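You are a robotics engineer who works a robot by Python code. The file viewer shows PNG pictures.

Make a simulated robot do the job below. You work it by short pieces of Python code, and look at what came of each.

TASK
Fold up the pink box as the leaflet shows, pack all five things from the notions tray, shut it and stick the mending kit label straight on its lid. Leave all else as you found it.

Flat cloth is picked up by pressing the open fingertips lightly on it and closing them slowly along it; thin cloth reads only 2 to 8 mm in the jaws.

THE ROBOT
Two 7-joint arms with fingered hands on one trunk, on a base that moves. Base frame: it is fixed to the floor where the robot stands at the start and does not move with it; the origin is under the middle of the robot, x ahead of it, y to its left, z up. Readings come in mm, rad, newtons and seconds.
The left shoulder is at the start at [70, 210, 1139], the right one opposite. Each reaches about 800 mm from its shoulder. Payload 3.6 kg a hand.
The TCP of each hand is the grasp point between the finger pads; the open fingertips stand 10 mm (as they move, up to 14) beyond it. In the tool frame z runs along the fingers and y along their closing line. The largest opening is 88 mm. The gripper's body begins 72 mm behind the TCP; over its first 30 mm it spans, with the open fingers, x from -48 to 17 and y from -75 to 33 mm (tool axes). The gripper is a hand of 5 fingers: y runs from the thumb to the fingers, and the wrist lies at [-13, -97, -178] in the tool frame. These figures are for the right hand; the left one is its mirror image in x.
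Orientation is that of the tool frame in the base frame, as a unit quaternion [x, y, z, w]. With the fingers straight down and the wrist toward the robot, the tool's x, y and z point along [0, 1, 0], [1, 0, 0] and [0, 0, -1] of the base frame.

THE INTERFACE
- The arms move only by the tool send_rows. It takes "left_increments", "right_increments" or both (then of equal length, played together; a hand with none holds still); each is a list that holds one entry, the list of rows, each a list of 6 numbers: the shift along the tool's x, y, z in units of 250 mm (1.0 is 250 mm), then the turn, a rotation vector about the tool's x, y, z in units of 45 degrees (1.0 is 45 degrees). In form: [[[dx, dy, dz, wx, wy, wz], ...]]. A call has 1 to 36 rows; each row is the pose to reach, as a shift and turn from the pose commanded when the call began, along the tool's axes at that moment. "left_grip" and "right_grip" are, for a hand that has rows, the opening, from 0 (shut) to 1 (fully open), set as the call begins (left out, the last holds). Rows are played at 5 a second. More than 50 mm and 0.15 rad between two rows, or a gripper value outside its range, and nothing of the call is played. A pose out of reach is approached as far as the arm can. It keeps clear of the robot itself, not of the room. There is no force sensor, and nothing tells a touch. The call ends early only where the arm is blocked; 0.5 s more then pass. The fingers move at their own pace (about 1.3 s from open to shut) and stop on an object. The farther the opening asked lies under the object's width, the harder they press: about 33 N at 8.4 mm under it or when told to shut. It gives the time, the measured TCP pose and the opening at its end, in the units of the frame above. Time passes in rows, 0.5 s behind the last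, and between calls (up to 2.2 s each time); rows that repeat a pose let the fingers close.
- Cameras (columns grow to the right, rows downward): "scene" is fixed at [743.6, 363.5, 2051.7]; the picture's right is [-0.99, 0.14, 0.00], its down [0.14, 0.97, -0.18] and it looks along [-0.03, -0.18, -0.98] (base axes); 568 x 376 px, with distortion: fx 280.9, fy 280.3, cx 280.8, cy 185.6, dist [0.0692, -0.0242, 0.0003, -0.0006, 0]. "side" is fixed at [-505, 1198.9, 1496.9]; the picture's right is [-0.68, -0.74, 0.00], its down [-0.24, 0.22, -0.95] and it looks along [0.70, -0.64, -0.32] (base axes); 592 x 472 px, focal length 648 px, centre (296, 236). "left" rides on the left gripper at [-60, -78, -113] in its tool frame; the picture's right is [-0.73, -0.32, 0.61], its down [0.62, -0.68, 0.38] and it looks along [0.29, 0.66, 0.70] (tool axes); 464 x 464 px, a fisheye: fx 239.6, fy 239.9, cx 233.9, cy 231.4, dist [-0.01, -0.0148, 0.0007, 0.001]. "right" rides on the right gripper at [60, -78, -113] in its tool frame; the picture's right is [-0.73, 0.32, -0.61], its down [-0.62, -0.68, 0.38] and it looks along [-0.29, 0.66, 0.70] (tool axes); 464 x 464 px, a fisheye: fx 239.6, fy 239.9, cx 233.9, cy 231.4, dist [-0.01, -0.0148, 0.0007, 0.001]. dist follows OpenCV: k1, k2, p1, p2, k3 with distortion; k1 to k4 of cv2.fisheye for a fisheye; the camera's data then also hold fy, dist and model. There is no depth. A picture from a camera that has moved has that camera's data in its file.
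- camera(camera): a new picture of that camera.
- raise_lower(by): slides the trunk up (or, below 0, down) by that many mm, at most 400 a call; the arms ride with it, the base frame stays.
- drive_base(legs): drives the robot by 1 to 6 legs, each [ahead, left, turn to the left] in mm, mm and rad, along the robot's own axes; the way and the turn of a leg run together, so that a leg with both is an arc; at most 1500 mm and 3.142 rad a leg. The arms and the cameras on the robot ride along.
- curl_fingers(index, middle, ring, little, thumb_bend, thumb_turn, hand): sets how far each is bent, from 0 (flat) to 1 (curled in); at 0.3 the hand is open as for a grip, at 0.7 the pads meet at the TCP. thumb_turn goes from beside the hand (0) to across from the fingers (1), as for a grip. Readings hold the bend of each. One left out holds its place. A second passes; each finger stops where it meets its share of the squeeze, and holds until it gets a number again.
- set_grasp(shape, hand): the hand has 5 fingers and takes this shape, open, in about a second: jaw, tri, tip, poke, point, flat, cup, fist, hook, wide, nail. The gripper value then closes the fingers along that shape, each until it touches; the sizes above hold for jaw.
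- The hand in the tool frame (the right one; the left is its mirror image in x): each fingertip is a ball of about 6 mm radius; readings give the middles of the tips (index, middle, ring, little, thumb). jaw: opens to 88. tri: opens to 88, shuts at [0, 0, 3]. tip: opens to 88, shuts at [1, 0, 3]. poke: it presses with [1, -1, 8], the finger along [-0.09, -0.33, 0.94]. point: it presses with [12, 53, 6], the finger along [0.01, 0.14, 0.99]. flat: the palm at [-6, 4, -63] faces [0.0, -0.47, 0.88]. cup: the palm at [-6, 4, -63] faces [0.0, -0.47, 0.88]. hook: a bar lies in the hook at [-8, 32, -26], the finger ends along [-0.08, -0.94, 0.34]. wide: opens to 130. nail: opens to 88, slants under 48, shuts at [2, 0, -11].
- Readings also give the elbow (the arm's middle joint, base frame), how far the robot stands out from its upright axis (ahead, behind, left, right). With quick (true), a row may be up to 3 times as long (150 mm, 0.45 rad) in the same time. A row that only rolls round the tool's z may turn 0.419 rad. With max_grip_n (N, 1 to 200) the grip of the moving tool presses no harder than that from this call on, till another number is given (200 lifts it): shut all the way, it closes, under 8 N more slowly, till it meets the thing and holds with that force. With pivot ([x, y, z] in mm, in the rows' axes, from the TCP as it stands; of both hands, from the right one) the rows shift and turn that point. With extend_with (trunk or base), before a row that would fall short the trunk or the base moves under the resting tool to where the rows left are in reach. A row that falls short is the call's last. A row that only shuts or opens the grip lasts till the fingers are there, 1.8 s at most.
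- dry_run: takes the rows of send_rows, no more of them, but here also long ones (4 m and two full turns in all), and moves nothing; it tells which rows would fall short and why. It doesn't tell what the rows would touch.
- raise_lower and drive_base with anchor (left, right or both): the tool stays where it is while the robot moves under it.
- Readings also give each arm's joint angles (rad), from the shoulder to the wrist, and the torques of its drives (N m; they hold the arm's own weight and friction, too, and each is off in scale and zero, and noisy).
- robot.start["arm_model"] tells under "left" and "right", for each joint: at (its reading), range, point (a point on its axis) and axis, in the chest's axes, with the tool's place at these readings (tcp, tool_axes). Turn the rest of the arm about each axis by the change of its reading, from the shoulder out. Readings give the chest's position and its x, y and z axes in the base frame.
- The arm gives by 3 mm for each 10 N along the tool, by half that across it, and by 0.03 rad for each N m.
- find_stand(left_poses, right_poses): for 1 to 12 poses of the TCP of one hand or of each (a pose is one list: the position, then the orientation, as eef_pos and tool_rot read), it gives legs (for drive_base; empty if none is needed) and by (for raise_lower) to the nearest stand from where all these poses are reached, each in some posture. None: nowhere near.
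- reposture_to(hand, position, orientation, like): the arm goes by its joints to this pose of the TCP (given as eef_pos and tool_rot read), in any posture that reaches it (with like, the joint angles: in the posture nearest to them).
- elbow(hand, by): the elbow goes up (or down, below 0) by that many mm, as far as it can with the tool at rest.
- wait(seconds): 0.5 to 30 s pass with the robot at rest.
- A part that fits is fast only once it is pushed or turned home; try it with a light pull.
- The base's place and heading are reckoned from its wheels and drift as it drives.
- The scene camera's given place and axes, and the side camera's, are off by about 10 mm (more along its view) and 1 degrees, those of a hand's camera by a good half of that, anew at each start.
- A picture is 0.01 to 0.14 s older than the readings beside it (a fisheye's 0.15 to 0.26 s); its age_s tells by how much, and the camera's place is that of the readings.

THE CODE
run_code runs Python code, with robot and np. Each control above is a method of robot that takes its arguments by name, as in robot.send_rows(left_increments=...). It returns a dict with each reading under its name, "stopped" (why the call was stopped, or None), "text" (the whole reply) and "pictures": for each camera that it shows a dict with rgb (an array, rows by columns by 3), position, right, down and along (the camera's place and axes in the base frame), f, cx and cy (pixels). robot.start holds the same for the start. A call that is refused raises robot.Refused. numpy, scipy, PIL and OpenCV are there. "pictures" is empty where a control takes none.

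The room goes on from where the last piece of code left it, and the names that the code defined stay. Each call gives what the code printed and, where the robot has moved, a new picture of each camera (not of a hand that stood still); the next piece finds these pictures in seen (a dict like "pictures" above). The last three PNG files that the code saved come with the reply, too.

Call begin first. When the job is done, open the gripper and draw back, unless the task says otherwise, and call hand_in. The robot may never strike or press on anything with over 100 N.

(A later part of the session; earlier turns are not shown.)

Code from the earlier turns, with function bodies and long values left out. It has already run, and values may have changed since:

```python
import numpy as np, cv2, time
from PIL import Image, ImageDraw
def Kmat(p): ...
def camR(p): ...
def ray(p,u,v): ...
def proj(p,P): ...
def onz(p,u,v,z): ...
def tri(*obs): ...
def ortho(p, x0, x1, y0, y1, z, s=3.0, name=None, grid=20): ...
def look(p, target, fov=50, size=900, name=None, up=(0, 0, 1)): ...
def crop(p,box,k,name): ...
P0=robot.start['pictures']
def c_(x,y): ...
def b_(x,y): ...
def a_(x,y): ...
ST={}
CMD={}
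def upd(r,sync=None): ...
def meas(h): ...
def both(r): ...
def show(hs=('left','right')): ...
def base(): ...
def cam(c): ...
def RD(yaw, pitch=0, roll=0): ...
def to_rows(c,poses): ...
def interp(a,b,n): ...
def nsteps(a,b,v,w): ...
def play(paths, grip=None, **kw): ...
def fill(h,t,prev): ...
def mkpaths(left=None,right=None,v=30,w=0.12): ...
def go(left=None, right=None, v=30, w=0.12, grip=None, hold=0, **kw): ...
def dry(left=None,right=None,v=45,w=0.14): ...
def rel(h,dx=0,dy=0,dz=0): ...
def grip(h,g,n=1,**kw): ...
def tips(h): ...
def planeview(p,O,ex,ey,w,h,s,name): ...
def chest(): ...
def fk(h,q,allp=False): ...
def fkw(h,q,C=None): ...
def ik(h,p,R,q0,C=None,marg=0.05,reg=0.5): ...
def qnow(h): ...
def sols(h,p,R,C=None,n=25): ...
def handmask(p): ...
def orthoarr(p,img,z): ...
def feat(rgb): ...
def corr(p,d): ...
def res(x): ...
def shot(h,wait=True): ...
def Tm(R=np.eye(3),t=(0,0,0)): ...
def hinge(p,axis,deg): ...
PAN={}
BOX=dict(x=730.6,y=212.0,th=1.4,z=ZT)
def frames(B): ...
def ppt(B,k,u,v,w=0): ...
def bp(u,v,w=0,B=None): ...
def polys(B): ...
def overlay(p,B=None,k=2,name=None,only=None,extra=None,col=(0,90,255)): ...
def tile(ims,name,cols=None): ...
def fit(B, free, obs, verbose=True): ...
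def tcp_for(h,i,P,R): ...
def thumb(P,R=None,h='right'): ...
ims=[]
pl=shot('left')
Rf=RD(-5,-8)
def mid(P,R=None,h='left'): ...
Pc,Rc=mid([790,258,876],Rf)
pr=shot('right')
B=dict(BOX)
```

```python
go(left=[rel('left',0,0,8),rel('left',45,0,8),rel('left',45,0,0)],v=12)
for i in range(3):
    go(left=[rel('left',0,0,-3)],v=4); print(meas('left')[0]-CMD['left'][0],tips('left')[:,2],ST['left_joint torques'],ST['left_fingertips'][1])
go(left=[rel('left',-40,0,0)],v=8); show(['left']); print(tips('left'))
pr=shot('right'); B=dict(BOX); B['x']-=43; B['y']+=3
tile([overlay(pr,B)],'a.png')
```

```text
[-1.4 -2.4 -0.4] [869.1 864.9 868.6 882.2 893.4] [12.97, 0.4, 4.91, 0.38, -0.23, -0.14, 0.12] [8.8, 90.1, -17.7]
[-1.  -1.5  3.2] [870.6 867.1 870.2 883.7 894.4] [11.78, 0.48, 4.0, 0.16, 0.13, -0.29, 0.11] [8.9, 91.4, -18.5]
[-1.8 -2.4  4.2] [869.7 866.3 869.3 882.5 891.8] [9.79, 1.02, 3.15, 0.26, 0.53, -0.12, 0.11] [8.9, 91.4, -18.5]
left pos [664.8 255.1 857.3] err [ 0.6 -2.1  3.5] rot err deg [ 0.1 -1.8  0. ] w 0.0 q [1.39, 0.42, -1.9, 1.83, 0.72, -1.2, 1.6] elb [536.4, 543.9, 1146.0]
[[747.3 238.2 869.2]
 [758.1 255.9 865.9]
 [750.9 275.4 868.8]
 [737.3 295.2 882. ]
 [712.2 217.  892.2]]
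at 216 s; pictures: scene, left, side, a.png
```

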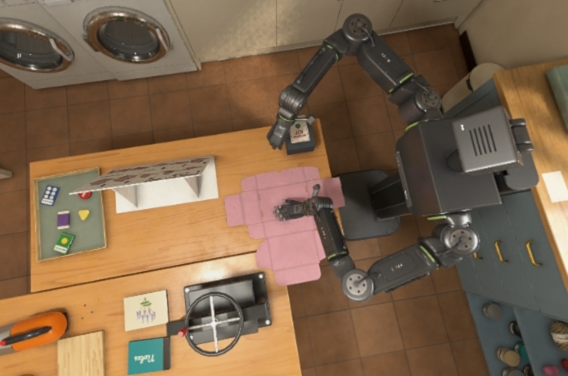

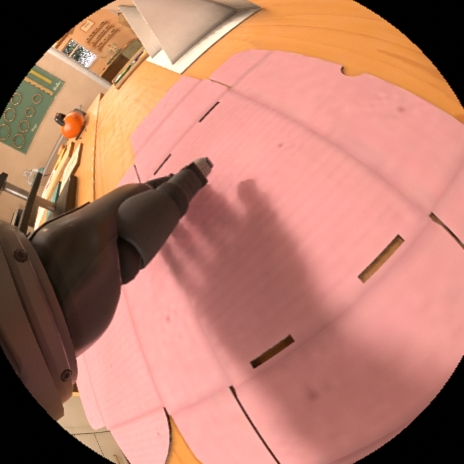

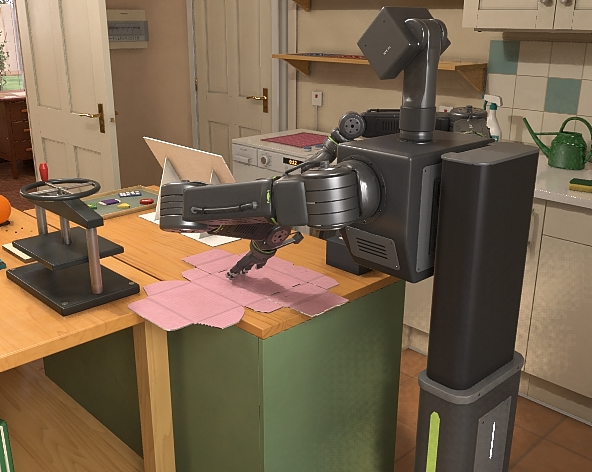

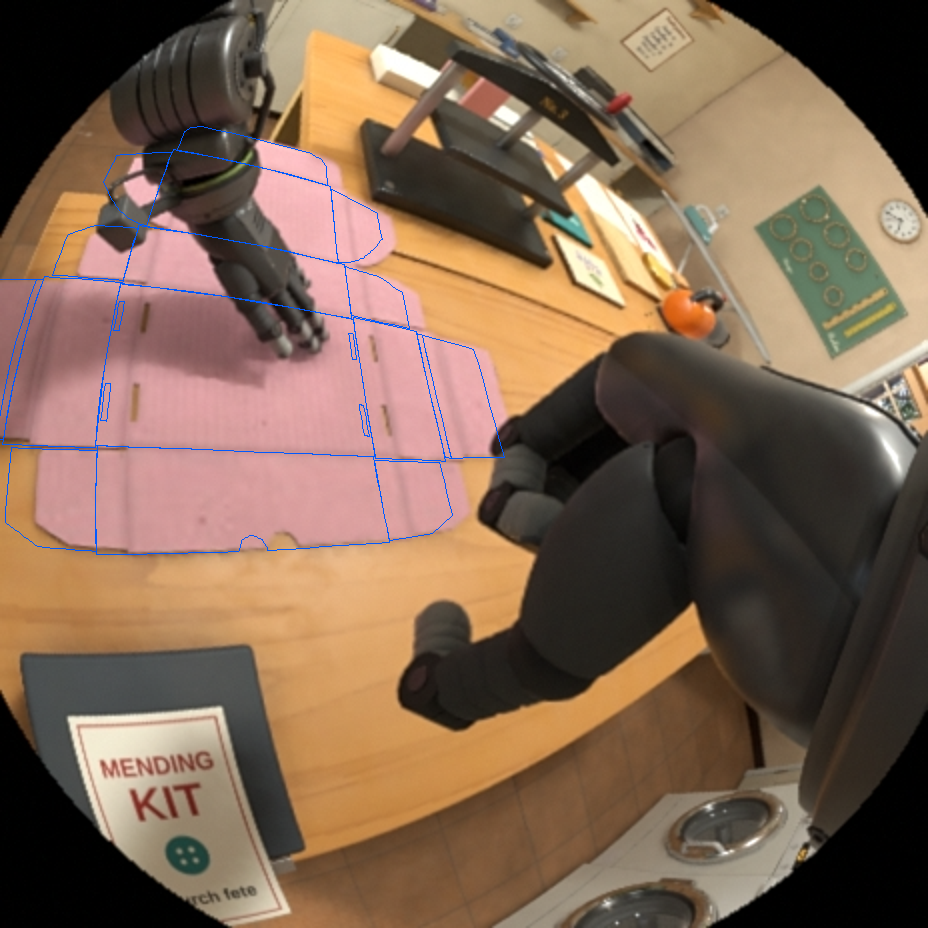

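```python
lib6 = r'''
from scipy.optimize import minimize
def pinkmask(p):
    f=p['rgb'].astype(np.float32)+3; R,G,Bc=f[...,0],f[...,1],f[...,2]
    pink=(np.clip(((Bc/G)-0.80)/0.10,0,1)*np.clip((R/G-1.10)/0.06,0,1)).astype(np.float32)
    v=f.max(2); valid=(v>75).astype(np.uint8)
    grey=((R/G<1.13)&(v<150)).astype(np.uint8); valid[grey>0]=0
    valid=cv2.erode(valid,np.ones((3,3),np.uint8))
    return pink,valid.astype(np.float32)
def silh(p,PL,k=1):
    h,w=p['rgb'].shape[:2]; m=np.zeros((h*2,w*2),np.uint8)
    for n,P in PL.items():
        if n.startswith('slot'): continue
        Q=np.vstack([np.linspace(P[i],P[(i+1)%len(P)],6 if len(P)<6 else 3,endpoint=False) for i in range(len(P))])
        uv=np.clip((proj(p,Q)+.5)*2-.5,-3000,3000); cv2.fillPoly(m,[(uv*16).astype(np.int32)],255,cv2.LINE_8,4)
    return cv2.resize(m,(w,h),interpolation=cv2.INTER_AREA).astype(np.float32)/255
def sfit(B,free,pics,step=None,verbose=True,it=3):
    PM=[pinkmask(p) for p in pics]
    def cost(x):
        b=dict(B); b.update(zip(free,x)); PL=polys(b)
        return sum(float((np.abs(silh(p,PL)-pm)*va).sum())*p.get('wt',1) for p,(pm,va) in zip(pics,PM))
    x=np.array([B.get(k,0) for k in free],float); c=cost(x); c0=c
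    st=np.array([step or (2. if k=='th' else 6.) for k in free])
    for lv in range(6):
        for rep in range(12):
            imp=False
            for i in range(len(x)):
                for sg in (1,-1):
                    y=x.copy(); y[i]+=sg*st[i]; cy=cost(y)
                    if cy<c:
                        while cy<c: x,c,imp=y,cy,True; y=x.copy(); y[i]+=sg*st[i]; cy=cost(y)
                        break
            if not imp: break
        st/=2
    b=dict(B); b.update({k:round(float(v),1) for k,v in zip(free,x)})
    if verbose: print({k:b[k] for k in free},'cost',round(c0),round(c))
    return b
FC={}
def fshot(c):
    p=corr(dict(cam(c)),FC[c]); p['wt']=3; return p
'''
open('lib6.py','w').write(lib6); exec(lib6)
# fixed cameras: tune on the start pictures (blank at BOX)
B0=dict(BOX); B0['z']=863
for c in ('side','scene'):
    p0=P0[c]; pm,va=pinkmask(p0); PL=polys(B0)
    reg=cv2.dilate(silh(p0,PL),np.ones((25,25)))
    def cost(x): return float((np.abs(silh(corr(p0,x*[1,1,1,.001,.001,.001]),PL)-pm)*va*reg).sum())+np.sum((x/[10,10,15,17,17,17])**2)*4
    r_=minimize(cost,np.zeros(6),method='Nelder-Mead',options=dict(initial_simplex=np.vstack([np.zeros(6),np.eye(6)*8]),maxfev=900))
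    FC[c]=r_.x*[1,1,1,.001,.001,.001]; print(c,cost(np.zeros(6)),r_.fun,r_.x)
BOX['z']=863
go(left=[rel('left',-100,20,0)],v=10); show(['left'])
pr=shot('right'); ps=fshot('side'); pc=fshot('scene'); B=dict(BOX); B['x']-=90; B['y']+=15
BOX=sfit(B,['x','y','th'],[pr,ps,pc])
tile([overlay(pr,BOX),overlay(ps,BOX).crop((100,300,1000,900))],'a.png')
```

```text
side 1841.233154296875 194.33623640372426 [-9.4 -2.7  6.9  3.7  7.1 -0.1]
scene 390.316650390625 185.9487138159466 [ 0.1 -0.8 -3.7  4.  -1.1  4.1]
left pos [566.3 273.9 858.7] err [ 2.1 -3.3  4.9] rot err deg [ 0.1 -2.2 -0.1] w 0.0 q [1.47, 0.46, -2.1, 2.2, 0.58, -1.33, 1.94] elb [534.2, 556.5, 1169.1]
{'x': 609.1, 'y': 236.8, 'th': 1.4} cost 43890 27932
at 219 s; pictures: scene, left, side, a.png
```

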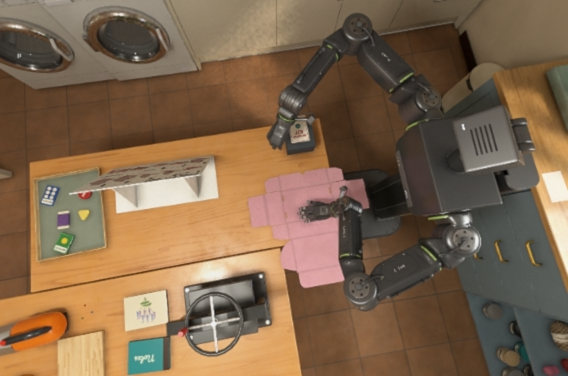

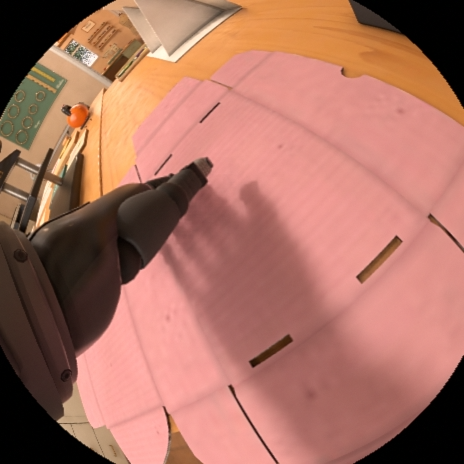

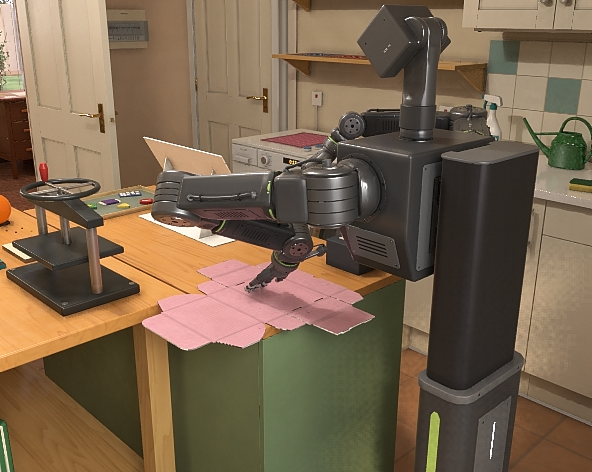

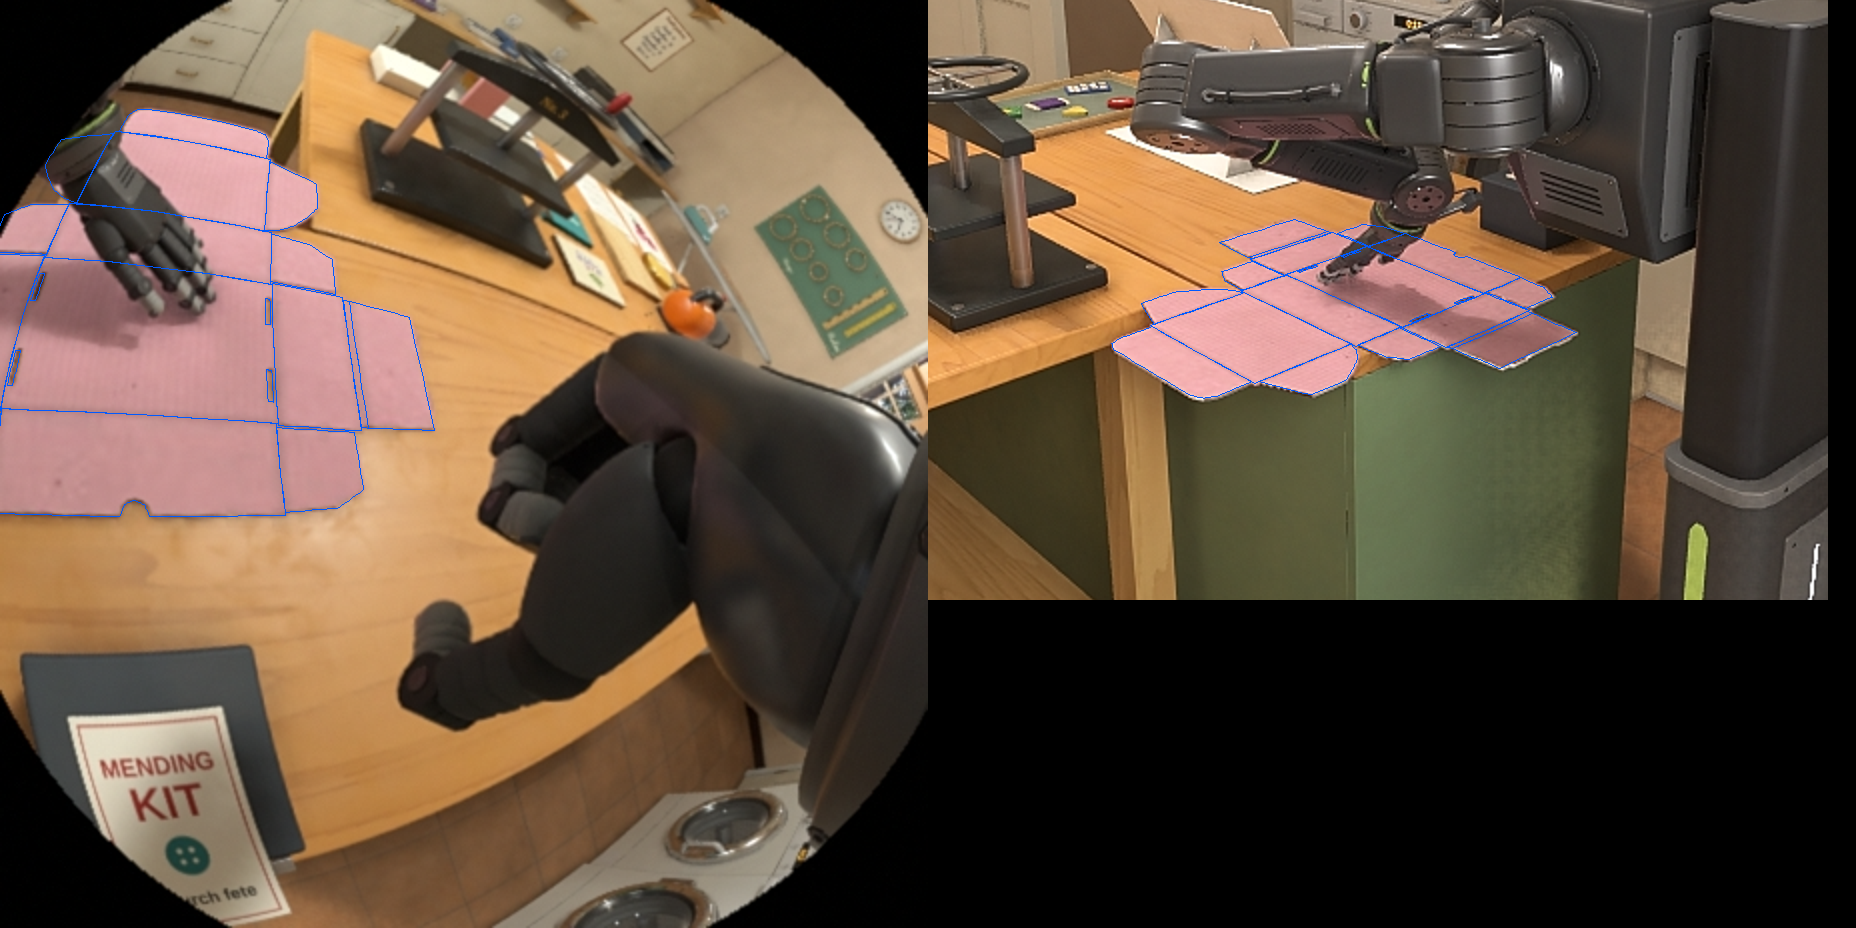

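```python
go(left=[rel('left',0,0,30)],v=10)
r=both(robot.drive_base(legs=[[-120,0,0]])); base()
Rf=RD(-5,-8)
go(left=[mid([665,280,895],Rf)],v=25)
Pc=np.array([665,280,853.])-Rf.apply([8.9,91.4,-18.5])+[0,0,8]
print(Pc)
go(left=[(Pc+[0,0,14],Rf),Pc],v=5); show(['left']); print(tips('left'),ST['left_joint torques'])
go(left=[rel('left',-52,12,0)],v=8); show(['left'])
pr=shot('right'); ps=fshot('side'); pc=fshot('scene'); B=dict(BOX); B['x']-=48; B['y']+=10
BOX=sfit(B,['x','y','th'],[pr])
tile([overlay(pr,BOX),overlay(ps,BOX).crop((100,300,1000,900))],'a.png')
```

```text
t 222.0 base [59.8, 229.3, 0.01] chest [60.6, 231.1, 1212.6] out [569.0, 267.0, 392.0, 538.0] trunk [-747.0, 193.0]
[571.5 279.2 855.4]
left pos [571.9 278.  858.9] err [ 0.4 -1.2  3.5] rot err deg [ 0.2 -1.6  0.2] w 0.0 q [1.56, 0.4, -2.09, 1.75, 0.83, -1.0, 1.62] elb [420.5, 540.3, 1191.6]
[[654.5 261.3 870.5]
 [665.1 279.  865.9]
 [657.9 298.9 870.1]
 [644.4 318.2 883.4]
 [620.1 239.1 893.4]] [10.62, 0.87, 3.18, -0.46, 0.31, -0.13, 0.09]
left pos [521.8 290.5 856.6] err [ 2.3 -0.7  1.2] rot err deg [ 0.1 -1.2  0.2] w 0.0 q [1.58, 0.47, -2.14, 1.96, 0.73, -1.08, 1.77] elb [412.9, 557.3, 1195.8]
{'x': 582.5, 'y': 243.1, 'th': 1.5} cost 4440 1960
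at 229 s; pictures: scene, right, left, side, a.png
```

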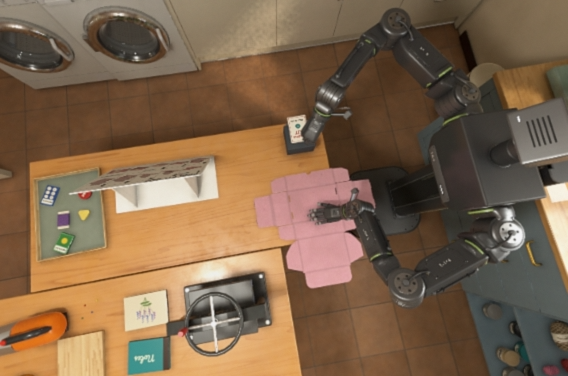

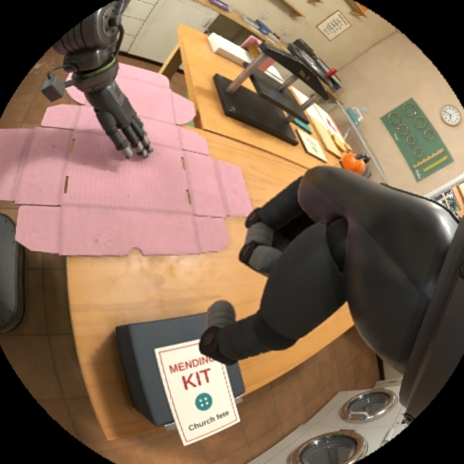

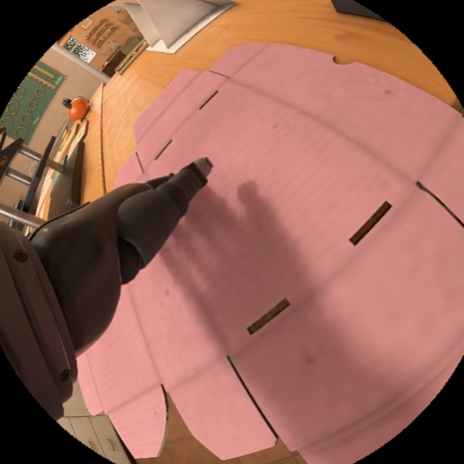

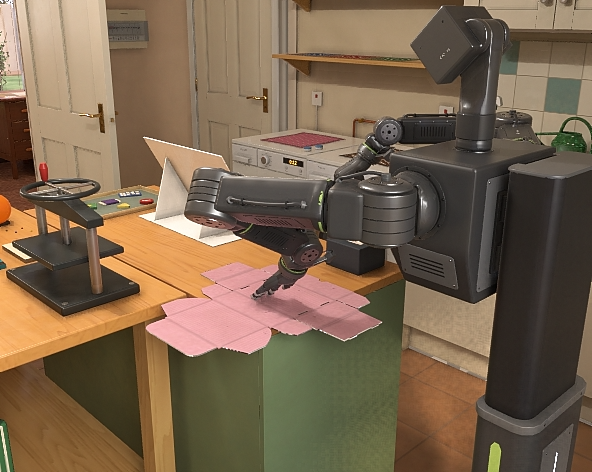

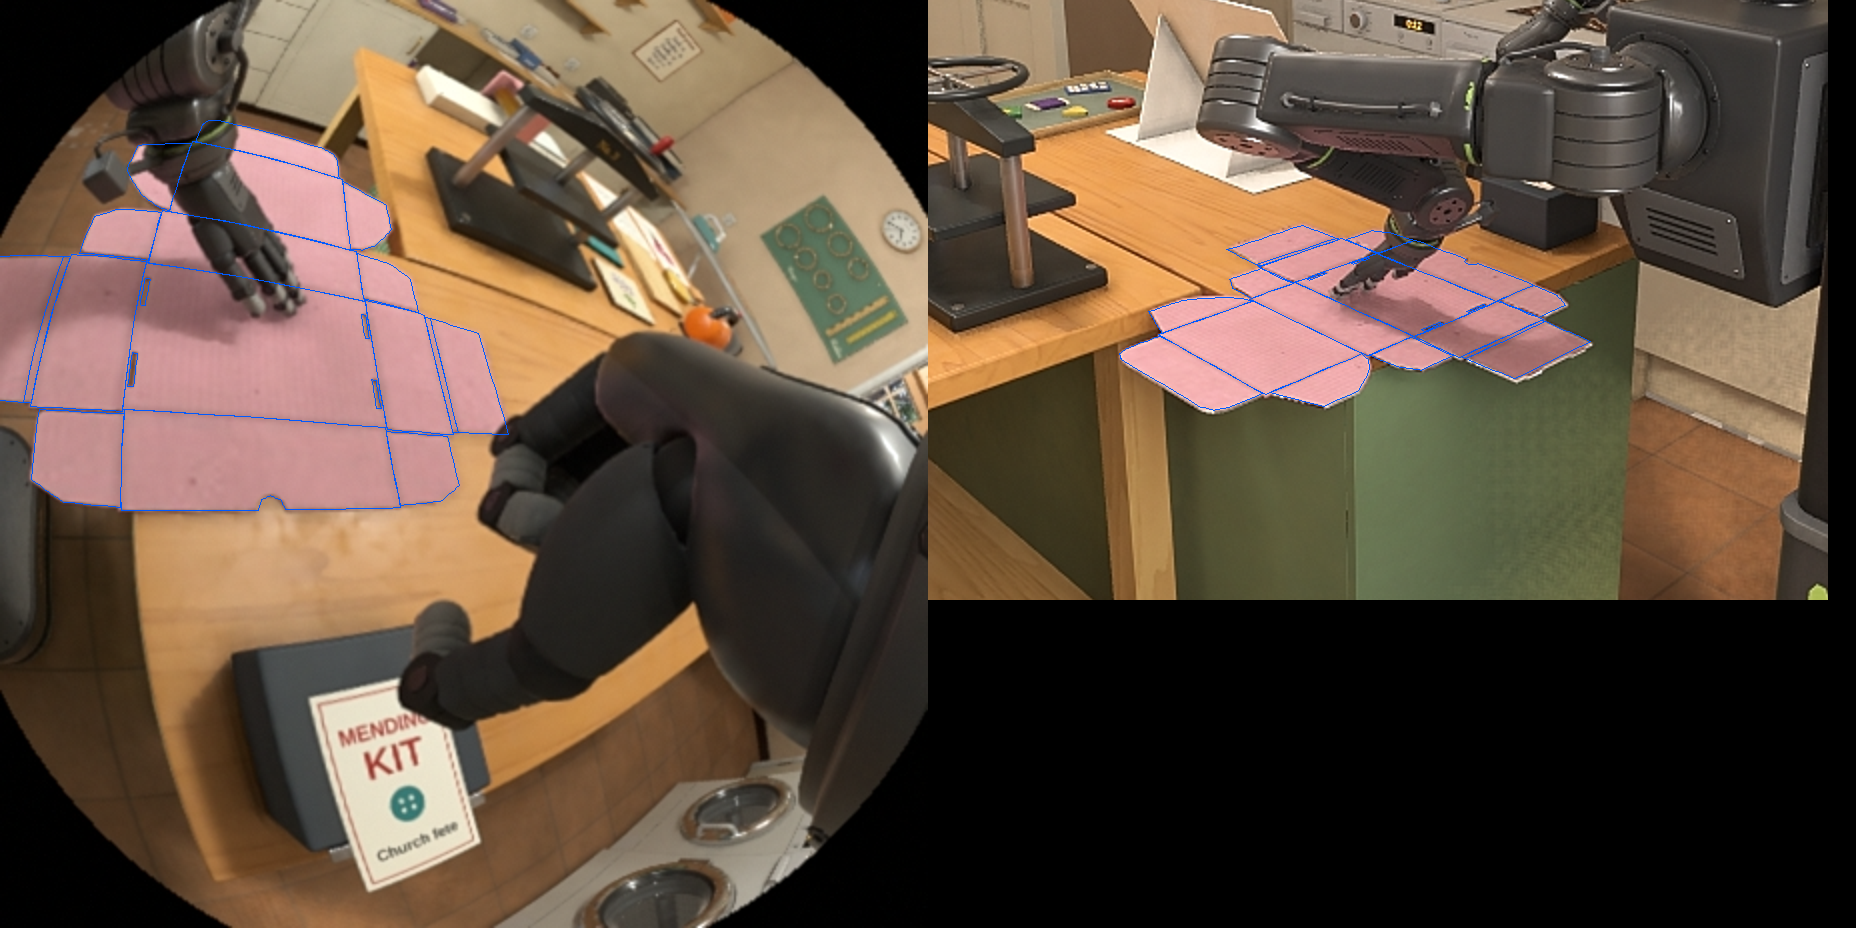

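```python
go(left=[rel('left',0,0,-1.5),rel('left',-26,6,-1.5)],v=6)
go(left=[rel('left',0,0,45)],v=10)
upd(robot.set_grasp(shape='jaw',hand='left'))
pr=shot('right'); B=dict(BOX); B['x']-=24; B['y']+=5
BOX=sfit(B,['x','y','th'],[pr])
P=bp(28,46); 
go(left=[([P[0],P[1],895],RD(-3,0))],v=20); go(left=[[P[0],P[1],867.5]],v=6); show(['left']); print(tips('left'))
print('table edge',onz(pr,67,256,861),onz(pr,75,360,861))
print('wall corner',bp(-104.5,-137.3))
Rn=RD(85,25)
c=bp(-90,-137.3); print(c)
dry(right=[thumb([c[0]-10,c[1]-25,980],Rn),thumb([c[0],c[1]-20,848],Rn),thumb([c[0],c[1]+8,848],Rn)])
```

```text
{'x': 549.3, 'y': 249.8, 'th': 1.0} cost 3214 2129
left pos [575.2 296.5 870.9] err [-1.3  0.2  3.4] rot err deg [-0.1 -0.9  0. ] w 80.3 q [1.58, 0.47, -2.12, 1.86, 0.64, -1.05, 1.77] elb [414.6, 559.0, 1193.1]
[[624.3 288.8 869.1]
 [626.4 302.8 869.4]
 [626.6 317.5 871.5]
 [624.5 330.5 887.3]
 [524.7 297.4 869.1]]
table edge [491.4 102.4 861. ] [488.1 -23.5 861. ]
wall corner [447.2 110.7 863. ]
[461.7 111.  863. ]
every row is in reach
right fingertips at the last pose, as now bent (base frame): [[457.0, 124.0, 884.0], [469.0, 130.0, 886.0], [482.0, 123.0, 891.0], [491.0, 119.0, 895.0], [461.0, 119.0, 848.0]]
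at 238 s; pictures: scene, left, side
```

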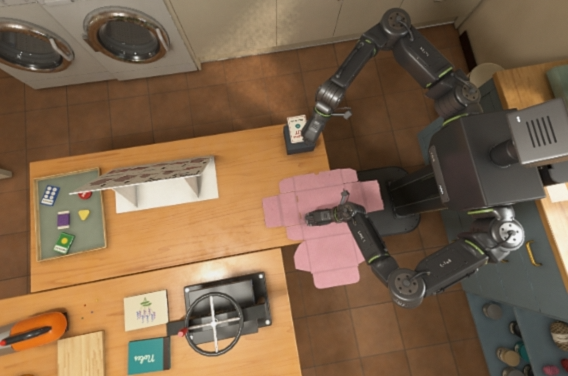

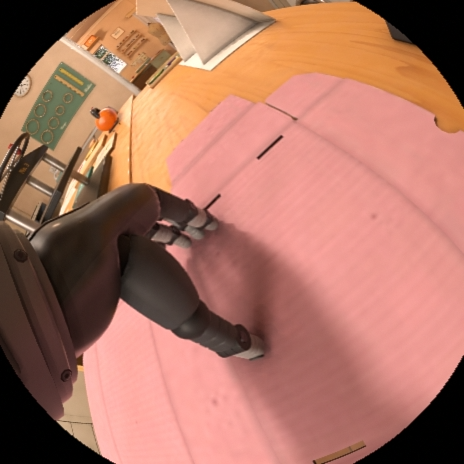

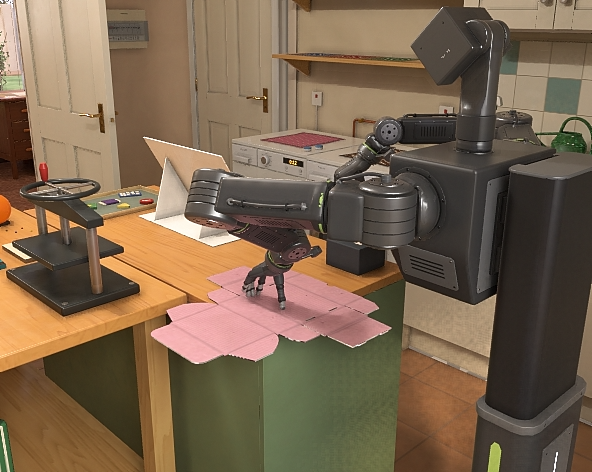

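```python
def at(B,k,ang,u,v,w):
    b=dict(B); b[k]=ang; return ppt(b,k,u,v,w)
go(right=[([520,30,1060],RD(65,10)),thumb([c[0]-5,c[1]-28,960],Rn),thumb([c[0],c[1]-22,848],Rn)],v=22); show(['right'])
go(right=[thumb(at(BOX,'fw',0,-88,-127,-14),Rn)],v=8)
p1=shot('right')
go(right=[thumb(at(BOX,'fw',a,-88,-127,-8.5),Rn) for a in range(0,66,5)],v=8); show()
pr=shot('right'); pl=shot('left'); ps=fshot('side'); B=dict(BOX,fw=65)
tile([overlay(p1,BOX),overlay(pr,B),overlay(pl,B),overlay(ps,B).crop((100,300,1000,900))],'a.png',2)
```

```text
right pos [463.4 119.2 850.1] err [-0.5 -0.5 -0.7] rot err deg [-0.   0.2 -0.1] w 20.5 q [0.94, 1.04, -1.57, 1.82, 2.43, -0.53, -1.59] elb [277.4, -228.1, 1104.9]
left pos [575.5 297.8 875.5] err [-1.   1.5  8. ] rot err deg [ 0.2 -1.4 -0.1] w 80.3 q [1.58, 0.47, -2.12, 1.86, 0.63, -1.06, 1.77] elb [411.1, 560.6, 1197.8]
right pos [461.9 176.  914.8] err [-3.4 -2.4 -0.9] rot err deg [-0.1  0.1 -0.3] w 22.2 q [1.25, 0.97, -1.77, 1.99, 2.28, -0.38, -1.24] elb [317.8, -216.4, 1142.8]
at 250 s; pictures: scene, right, left, side, a.png
```

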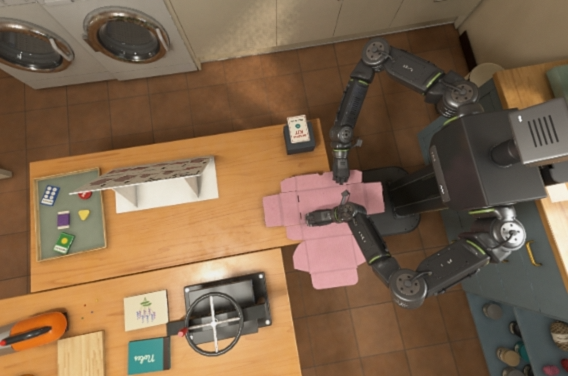

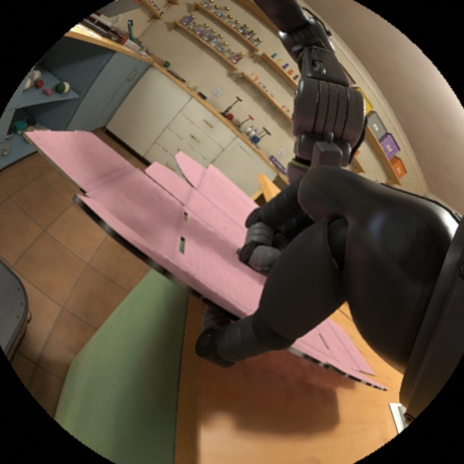

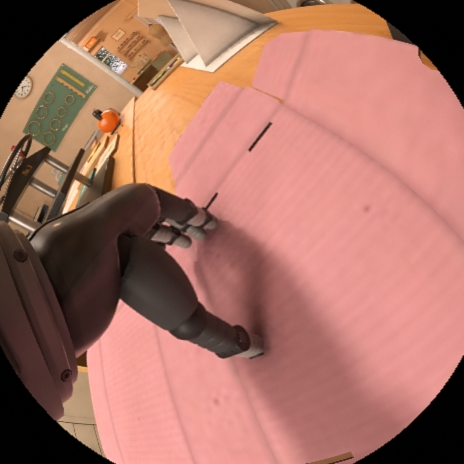

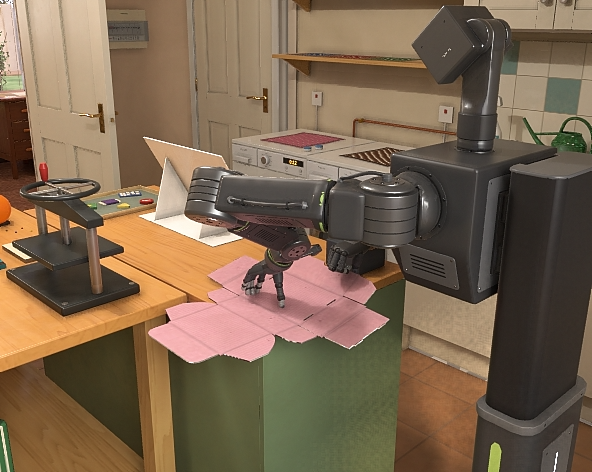

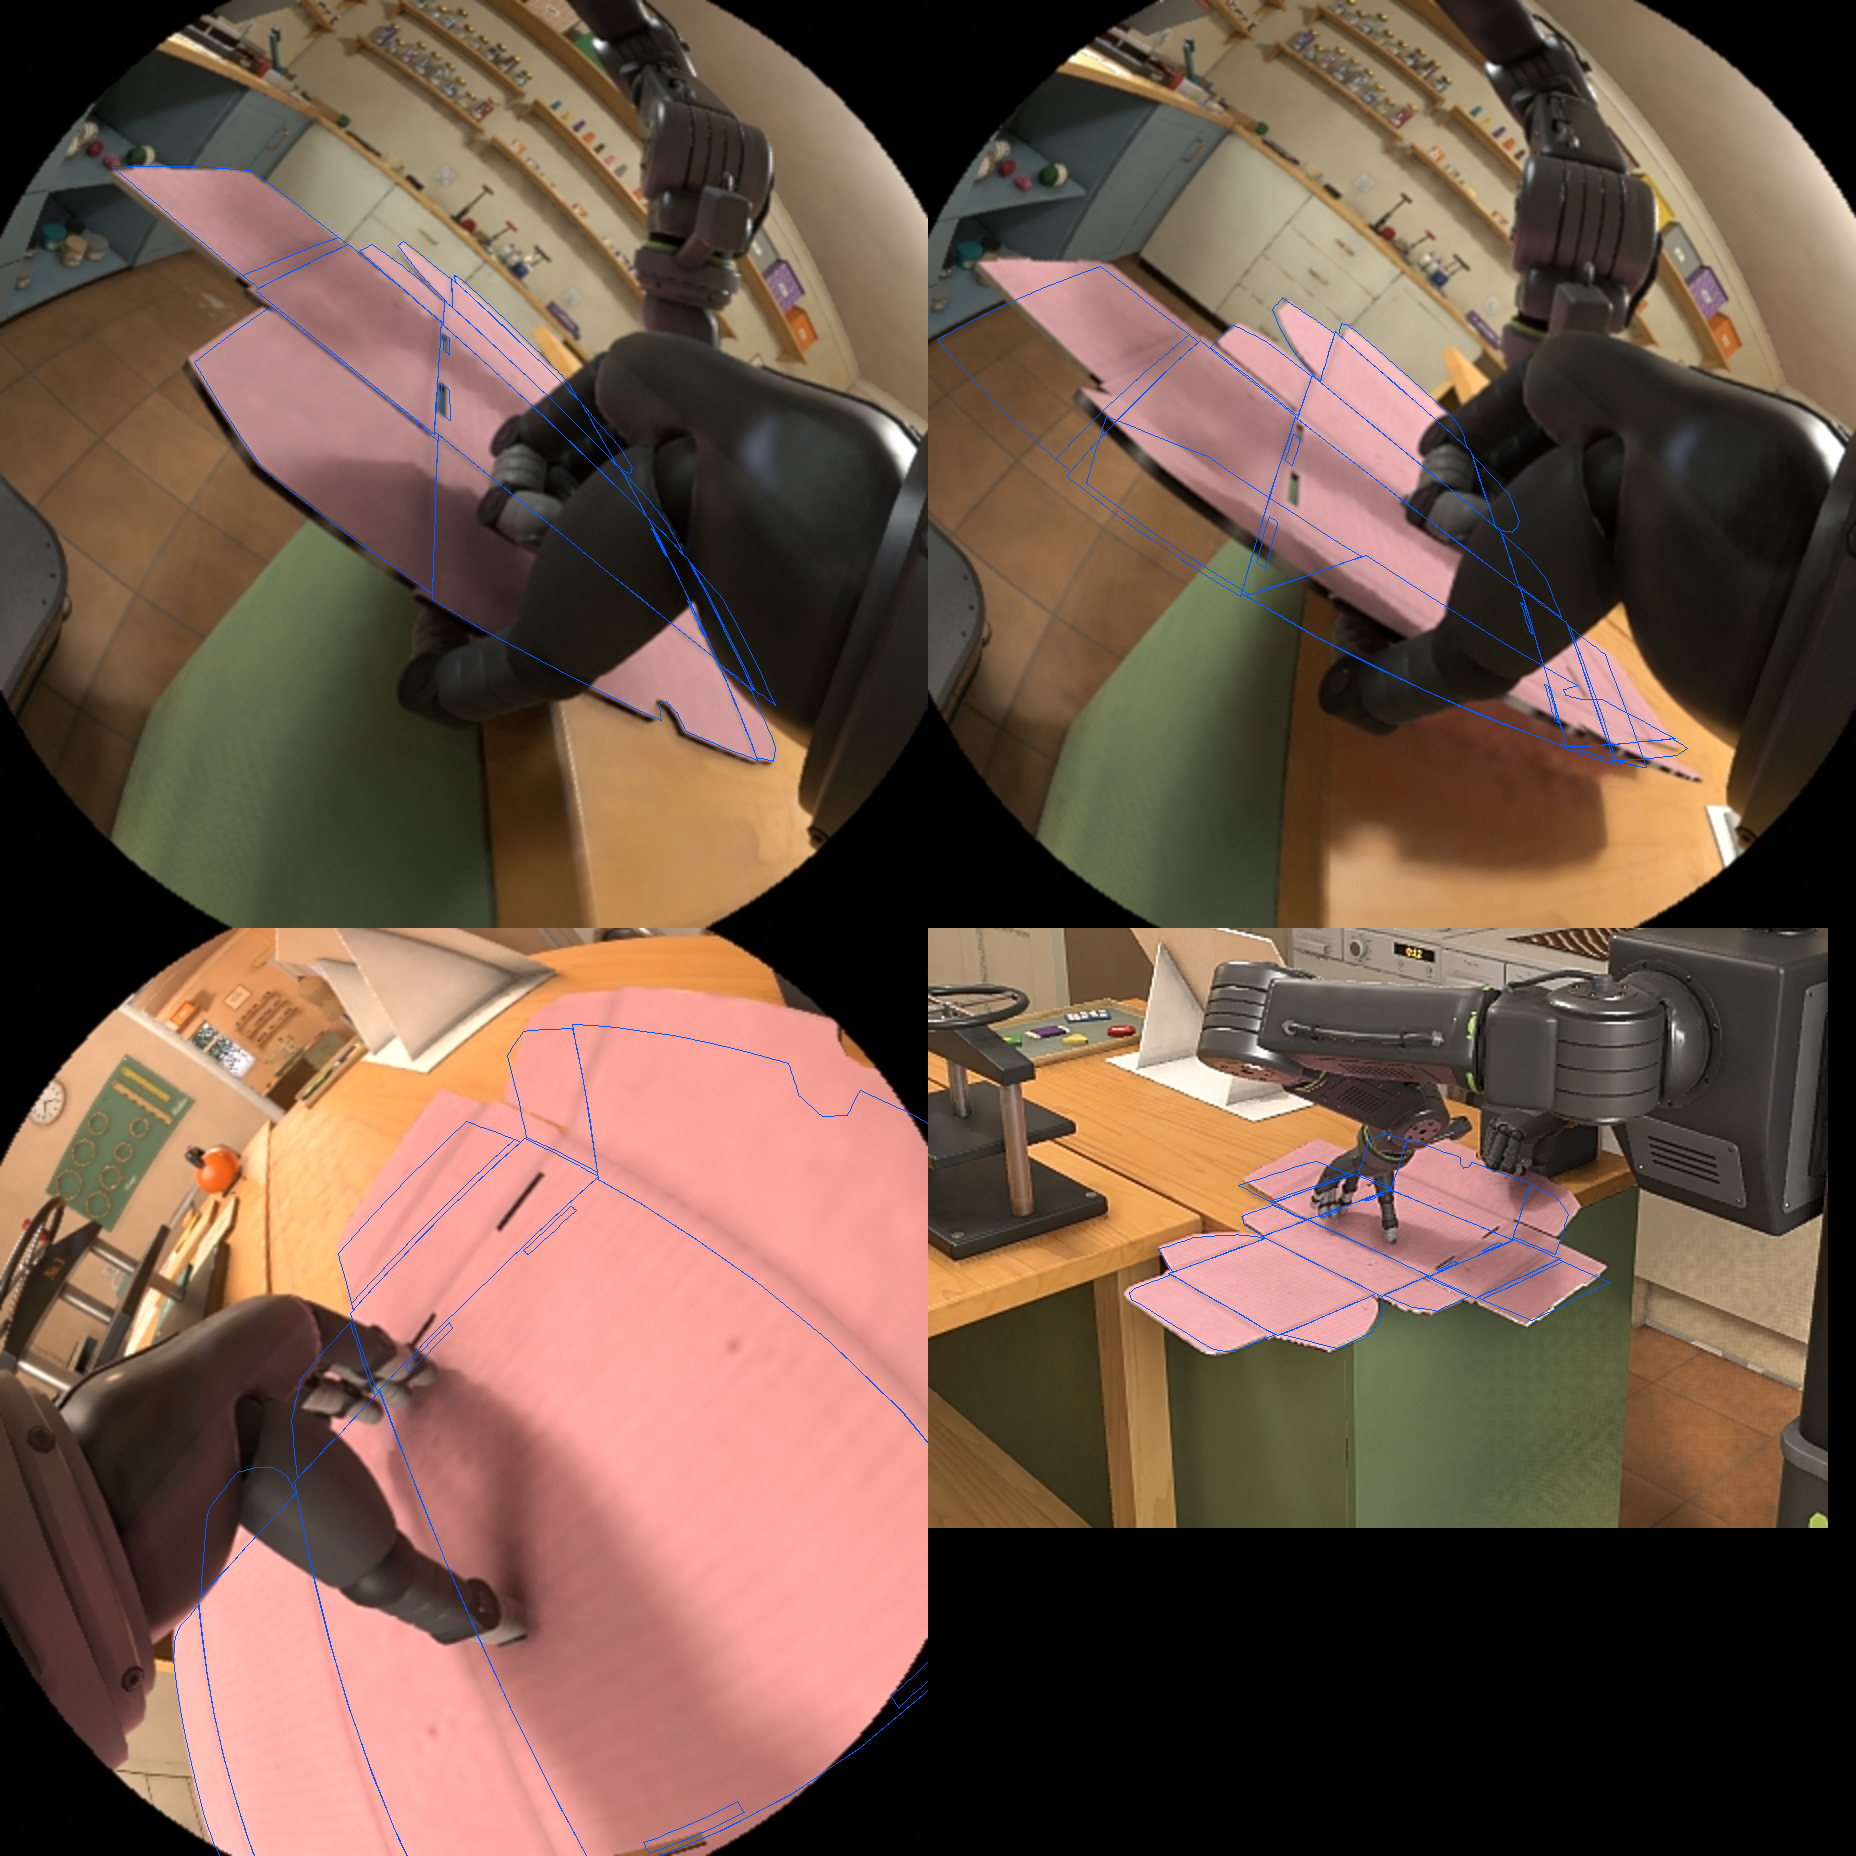

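```python
pl=shot('left',False); pr=shot('right',False); ps=fshot('side')
go(right=[thumb(at(BOX,'fw',a,-88,-127,-8.5),Rn) for a in range(60,-1,-10)]+[thumb(at(BOX,'fw',0,-88,-160,-5),Rn)],v=8)
go(right=[rel('right',0,-10,60),([520,60,1020],RD(70,0))],v=20); show()
pr=shot('right'); pl=shot('left'); ps=fshot('side'); B=dict(BOX,fw=15)
B=sfit(B,['x','y','th','fw'],[pr,pl])
tile([overlay(pr,B),overlay(pl,B)],'a.png',2)
```

```text
left pos [577.1 296.5 870.9] err [0.6 0.2 3.4] rot err deg [ 0.  -1.2  0. ] w 75.5 q [1.58, 0.47, -2.11, 1.86, 0.64, -1.06, 1.77] elb [410.0, 556.7, 1192.4]
right pos [ 519.7   59.4 1019. ] err [-0.3 -0.6 -1. ] rot err deg [-0.4 -0.1 -0.1] w 20.3 q [1.75, 1.11, -1.83, 2.01, 1.86, -0.86, -0.44] elb [291.7, -240.3, 1231.0]
{'x': 547.8, 'y': 250.0, 'th': 0.5, 'fw': 7.9} cost 9690 7744
at 261 s; pictures: scene, right, left, side, a.png
```

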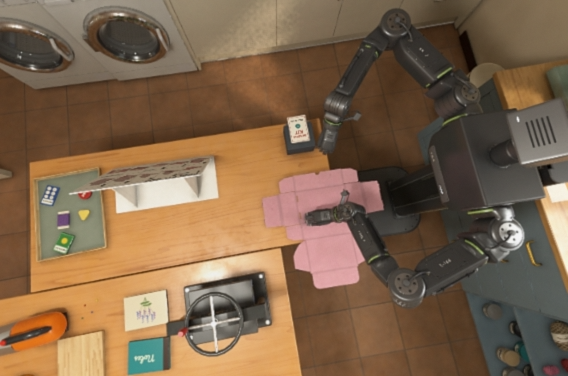

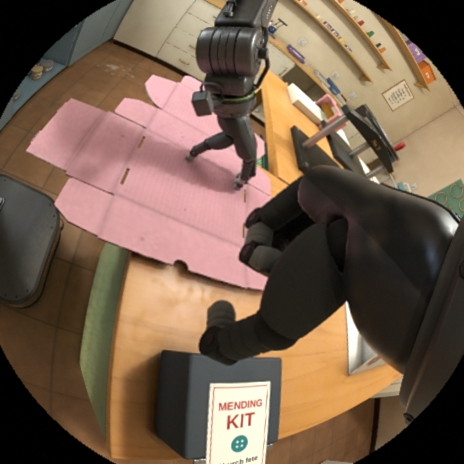

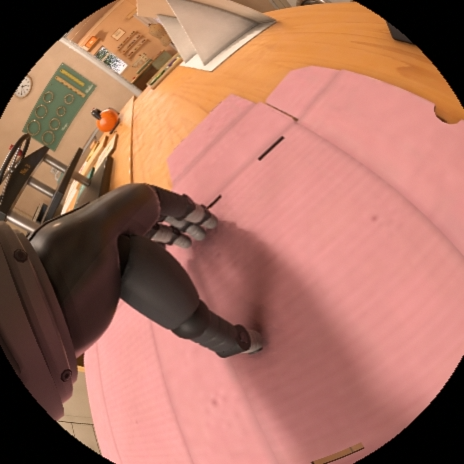

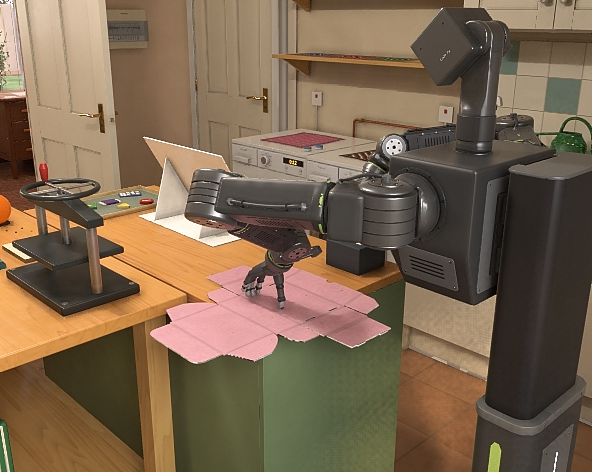

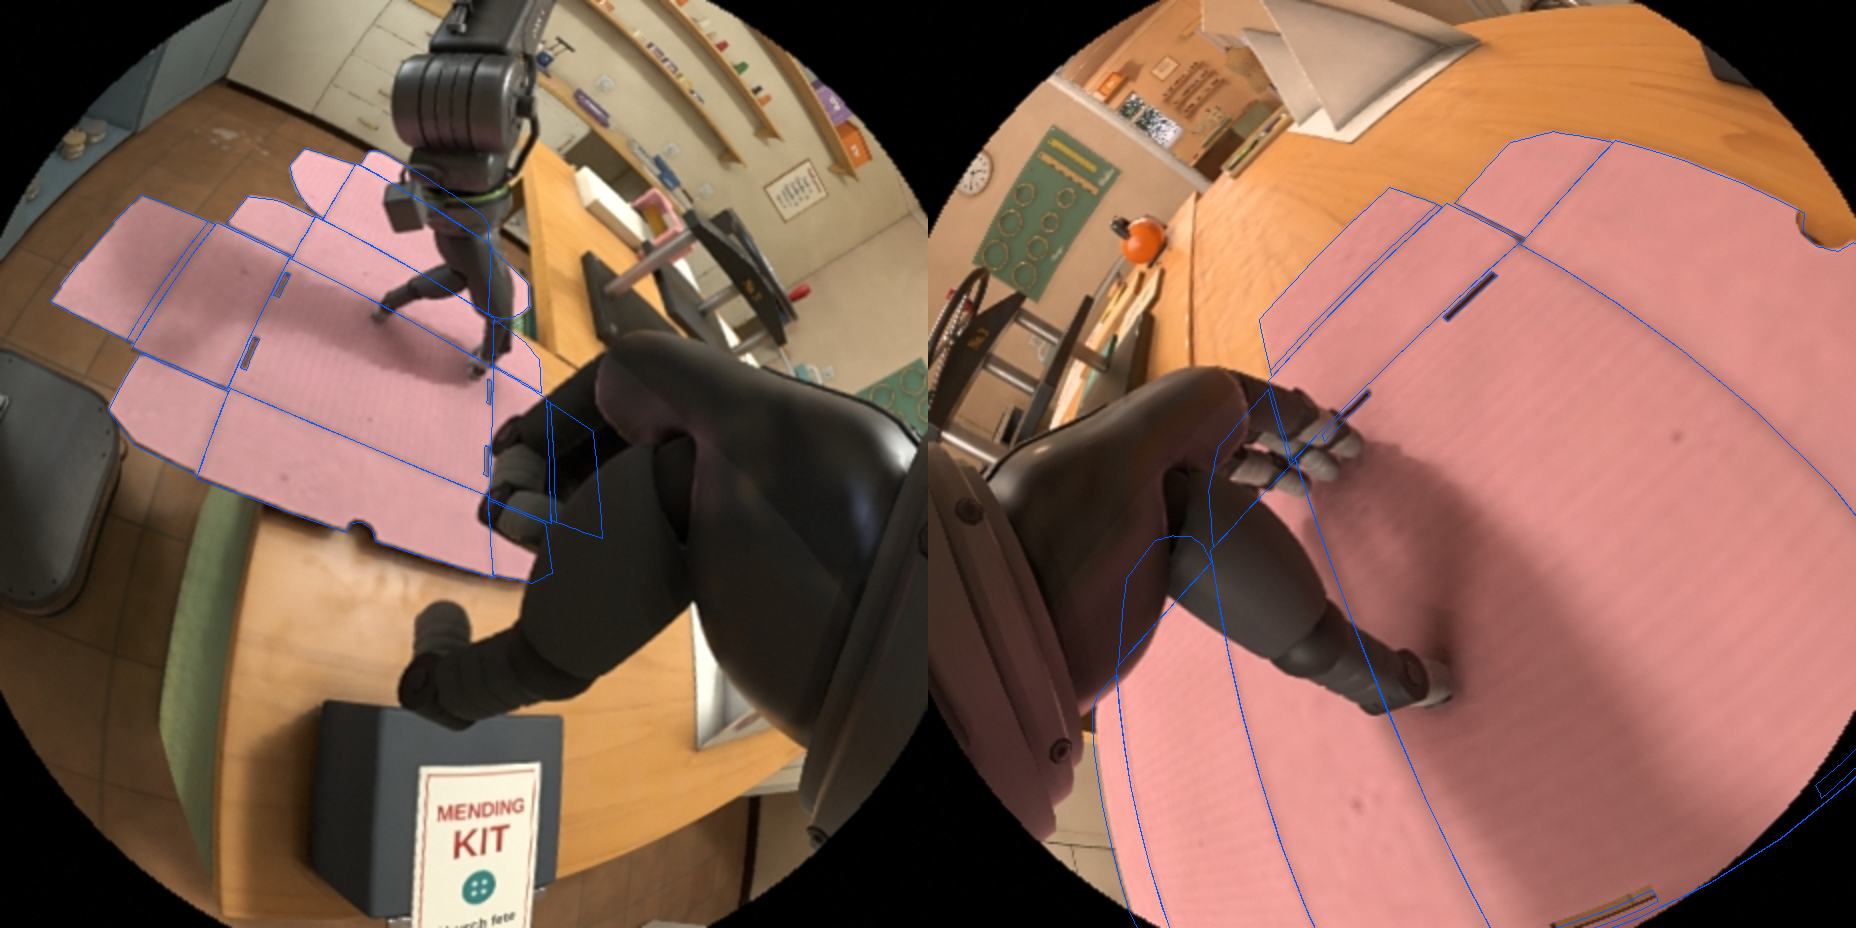

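```python
BOX=B
lib7 = r'''
def twolink(a,b,l1,l2,side):
    d=b-a; L=np.linalg.norm(d); e=d/L; L=min(L,l1+l2-1e-3); x=(L*L+l1*l1-l2*l2)/(2*L); hh=np.sqrt(max(l1*l1-x*x,0))
    n=np.cross([1,0,0],e); n=side*n/np.linalg.norm(n); return a+e*x+n*hh
def hand_local(h,ft=None):
    ft=np.array(ST[h+'_fingertips'] if ft is None else ft,float).copy()
    if h=='left': ft[:,0]*=-1
    S=[('wrist',(-13,-97,-178),48),('flange',(-13,-66,-137),40),('palm',(-10,-28,-106),24),('palm',(-30,-20,-100),15),('palm',(5,-20,-100),15),('palm',(-30,0,-84),14),('palm',(2,0,-84),14),('palm',(-14,0,-84),14),('cam',(64,-86,-121),21),('cam',(35,-72,-130),12)]
    for i,(n,m) in enumerate((('ix',(6,15,-72)),('md',(-9,18,-72)),('rg',(-23,15,-72)),('lt',(-36,8,-76)))):
        m=np.array(m,float); t=ft[i]; L=np.linalg.norm(t-m); l1=42 if i<3 else 36; ch=np.interp(L,[30,60,84],[29,36,43])*(1 if i<3 else .9)
        p=twolink(m,t,l1,ch,-1); d=twolink(p,t,22 if i<3 else 20,21.1 if i<3 else 19,-1)
        S+=[(n+'0',m,11),(n+'1',(m+p)/2,8),(n+'1',p,8),(n+'2',(p+d)/2,7),(n+'2',d,7),(n+'3',(d+t)/2,6.5),(n+'T',t,6)]
    c=np.array([6,-20,-84.]); t=ft[4]; L=np.linalg.norm(t-c); ch=np.interp(L,[50,70,90],[38,43,50])
    p=twolink(c,t,42,ch,1); d=twolink(p,t,29,21.1,1)
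    S+=[('th0',c,13),('th0',(c+p)/2,14),('th1',p,10),('th1',(p+d)/2,8),('th2',d,8),('th2',(d+t)/2,6.5),('thT',t,6)]
    P=np.array([s[1] for s in S],float)
    if h=='left': P[:,0]*=-1
    return [s[0] for s in S],P,np.array([s[2] for s in S],float)
def hand_world(h,pose=None,ft=None,arm=None):
    pose=pose or CMD[h]; n,P,r=hand_local(h,ft); P=np.array(pose[0])+pose[1].apply(P)
    if arm is not None:
        e=np.array(arm); w=P[0]; k=np.linspace(.2,1,5); P=np.vstack([P,w+np.outer(k,e-w)]); r=np.r_[r,[45]*4,55]; n=n+['arm']*5
    return n,P,r
def panel_dist(B,P):
    out={}
    for k,T in frames(B).items():
        Q=(P-T[:3,3])@T[:3,:3]; poly=np.array(PAN[k][3],np.float32)
        d2=np.array([max(0,-cv2.pointPolygonTest(poly,(float(q[0]),float(q[1])),True)) for q in Q]); out[k]=np.hypot(d2,Q[:,2]+.8)-.8
    return out
OBST={'table':((491,-130,0),(1745,391,861)),'table2':((728,400,0),(2000,1200,861)),'disp':((552,-135,861),(682,18,940)),'press':((825,480,861),(1160,720,1150)),'leaf':((980,-30,861),(1400,160,1135))}
def boxdist(P,lo,hi): return np.linalg.norm(np.maximum(np.maximum(np.array(lo)-P,P-np.array(hi)),0),axis=1)
def clear(B=None,left=None,right=None,lim=8,ftl=None,ftr=None,arms=True,tag='',skip=()):
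    B=B or BOX; H={}; msg=[]
    for h,pose,ft in (('left',left,ftl),('right',right,ftr)):
        pose=pose or CMD[h]; e=None
        if arms:
            q,err=ik(h,pose[0],pose[1],QG.get(h,qnow(h)),reg=2.); e=fkw(h,q)[2][3]
            if err>3: msg.append(f'{h} IK err {err:.0f} q {np.round(q,2).tolist()}')
        H[h]=n,P,r=hand_world(h,pose,ft,e)
        D=panel_dist(B,P); D.update({k:boxdist(P,*v) for k,v in OBST.items()})
        for k,d in D.items():
            if k in skip: continue
            d=d-r; best={}
            for i in np.argsort(d):
                if d[i]<lim and n[i] not in best and len(best)<3: best[n[i]]=round(float(d[i]))
            if best: msg.append(f'{h[0].upper()}-{k}:'+','.join(f'{a}={b}' for a,b in best.items()))
    (n1,P1,r1),(n2,P2,r2)=H['left'],H['right']; D=np.linalg.norm(P1[:,None]-P2[None],axis=2)-r1[:,None]-r2[None]; i,j=np.unravel_index(D.argmin(),D.shape)
    print(tag,f'hands {D.min():.0f} ({n1[i]}/{n2[j]})',' | '.join(msg))
QG={}
def drawhand(I,p,h,k=2,pose=None):
    D=ImageDraw.Draw(I); n,P,r=hand_world(h,pose or meas(h)); uv=(proj(p,P)+.5)*k
    for u,Q,rr in zip(uv,P,r):
        s=rr*p['f']/np.linalg.norm(Q-p['position'])*k; D.ellipse([u[0]-s,u[1]-s,u[0]+s,u[1]+s],outline=(0,255,0))
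    return I
def pose_tip(P,R,t): return (np.array(P,float)-R.apply(np.array(t,float)),R)
'''
open('lib7.py','w').write(lib7); exec(lib7)
v=look(pr,meas('left')[0]+[-40,0,90],fov=60,size=900)
drawhand(Image.fromarray(v['rgb']),v,'left',1).save('a.png')
clear()
```

```text
hands 143 (cam/ix1) L-base:mdT=-4,ixT=-4,thT=-2 | L-bw:rgT=-2 | L-table:mdT=-2,ixT=-2,thT=0
at 261 s; pictures: a.png
```

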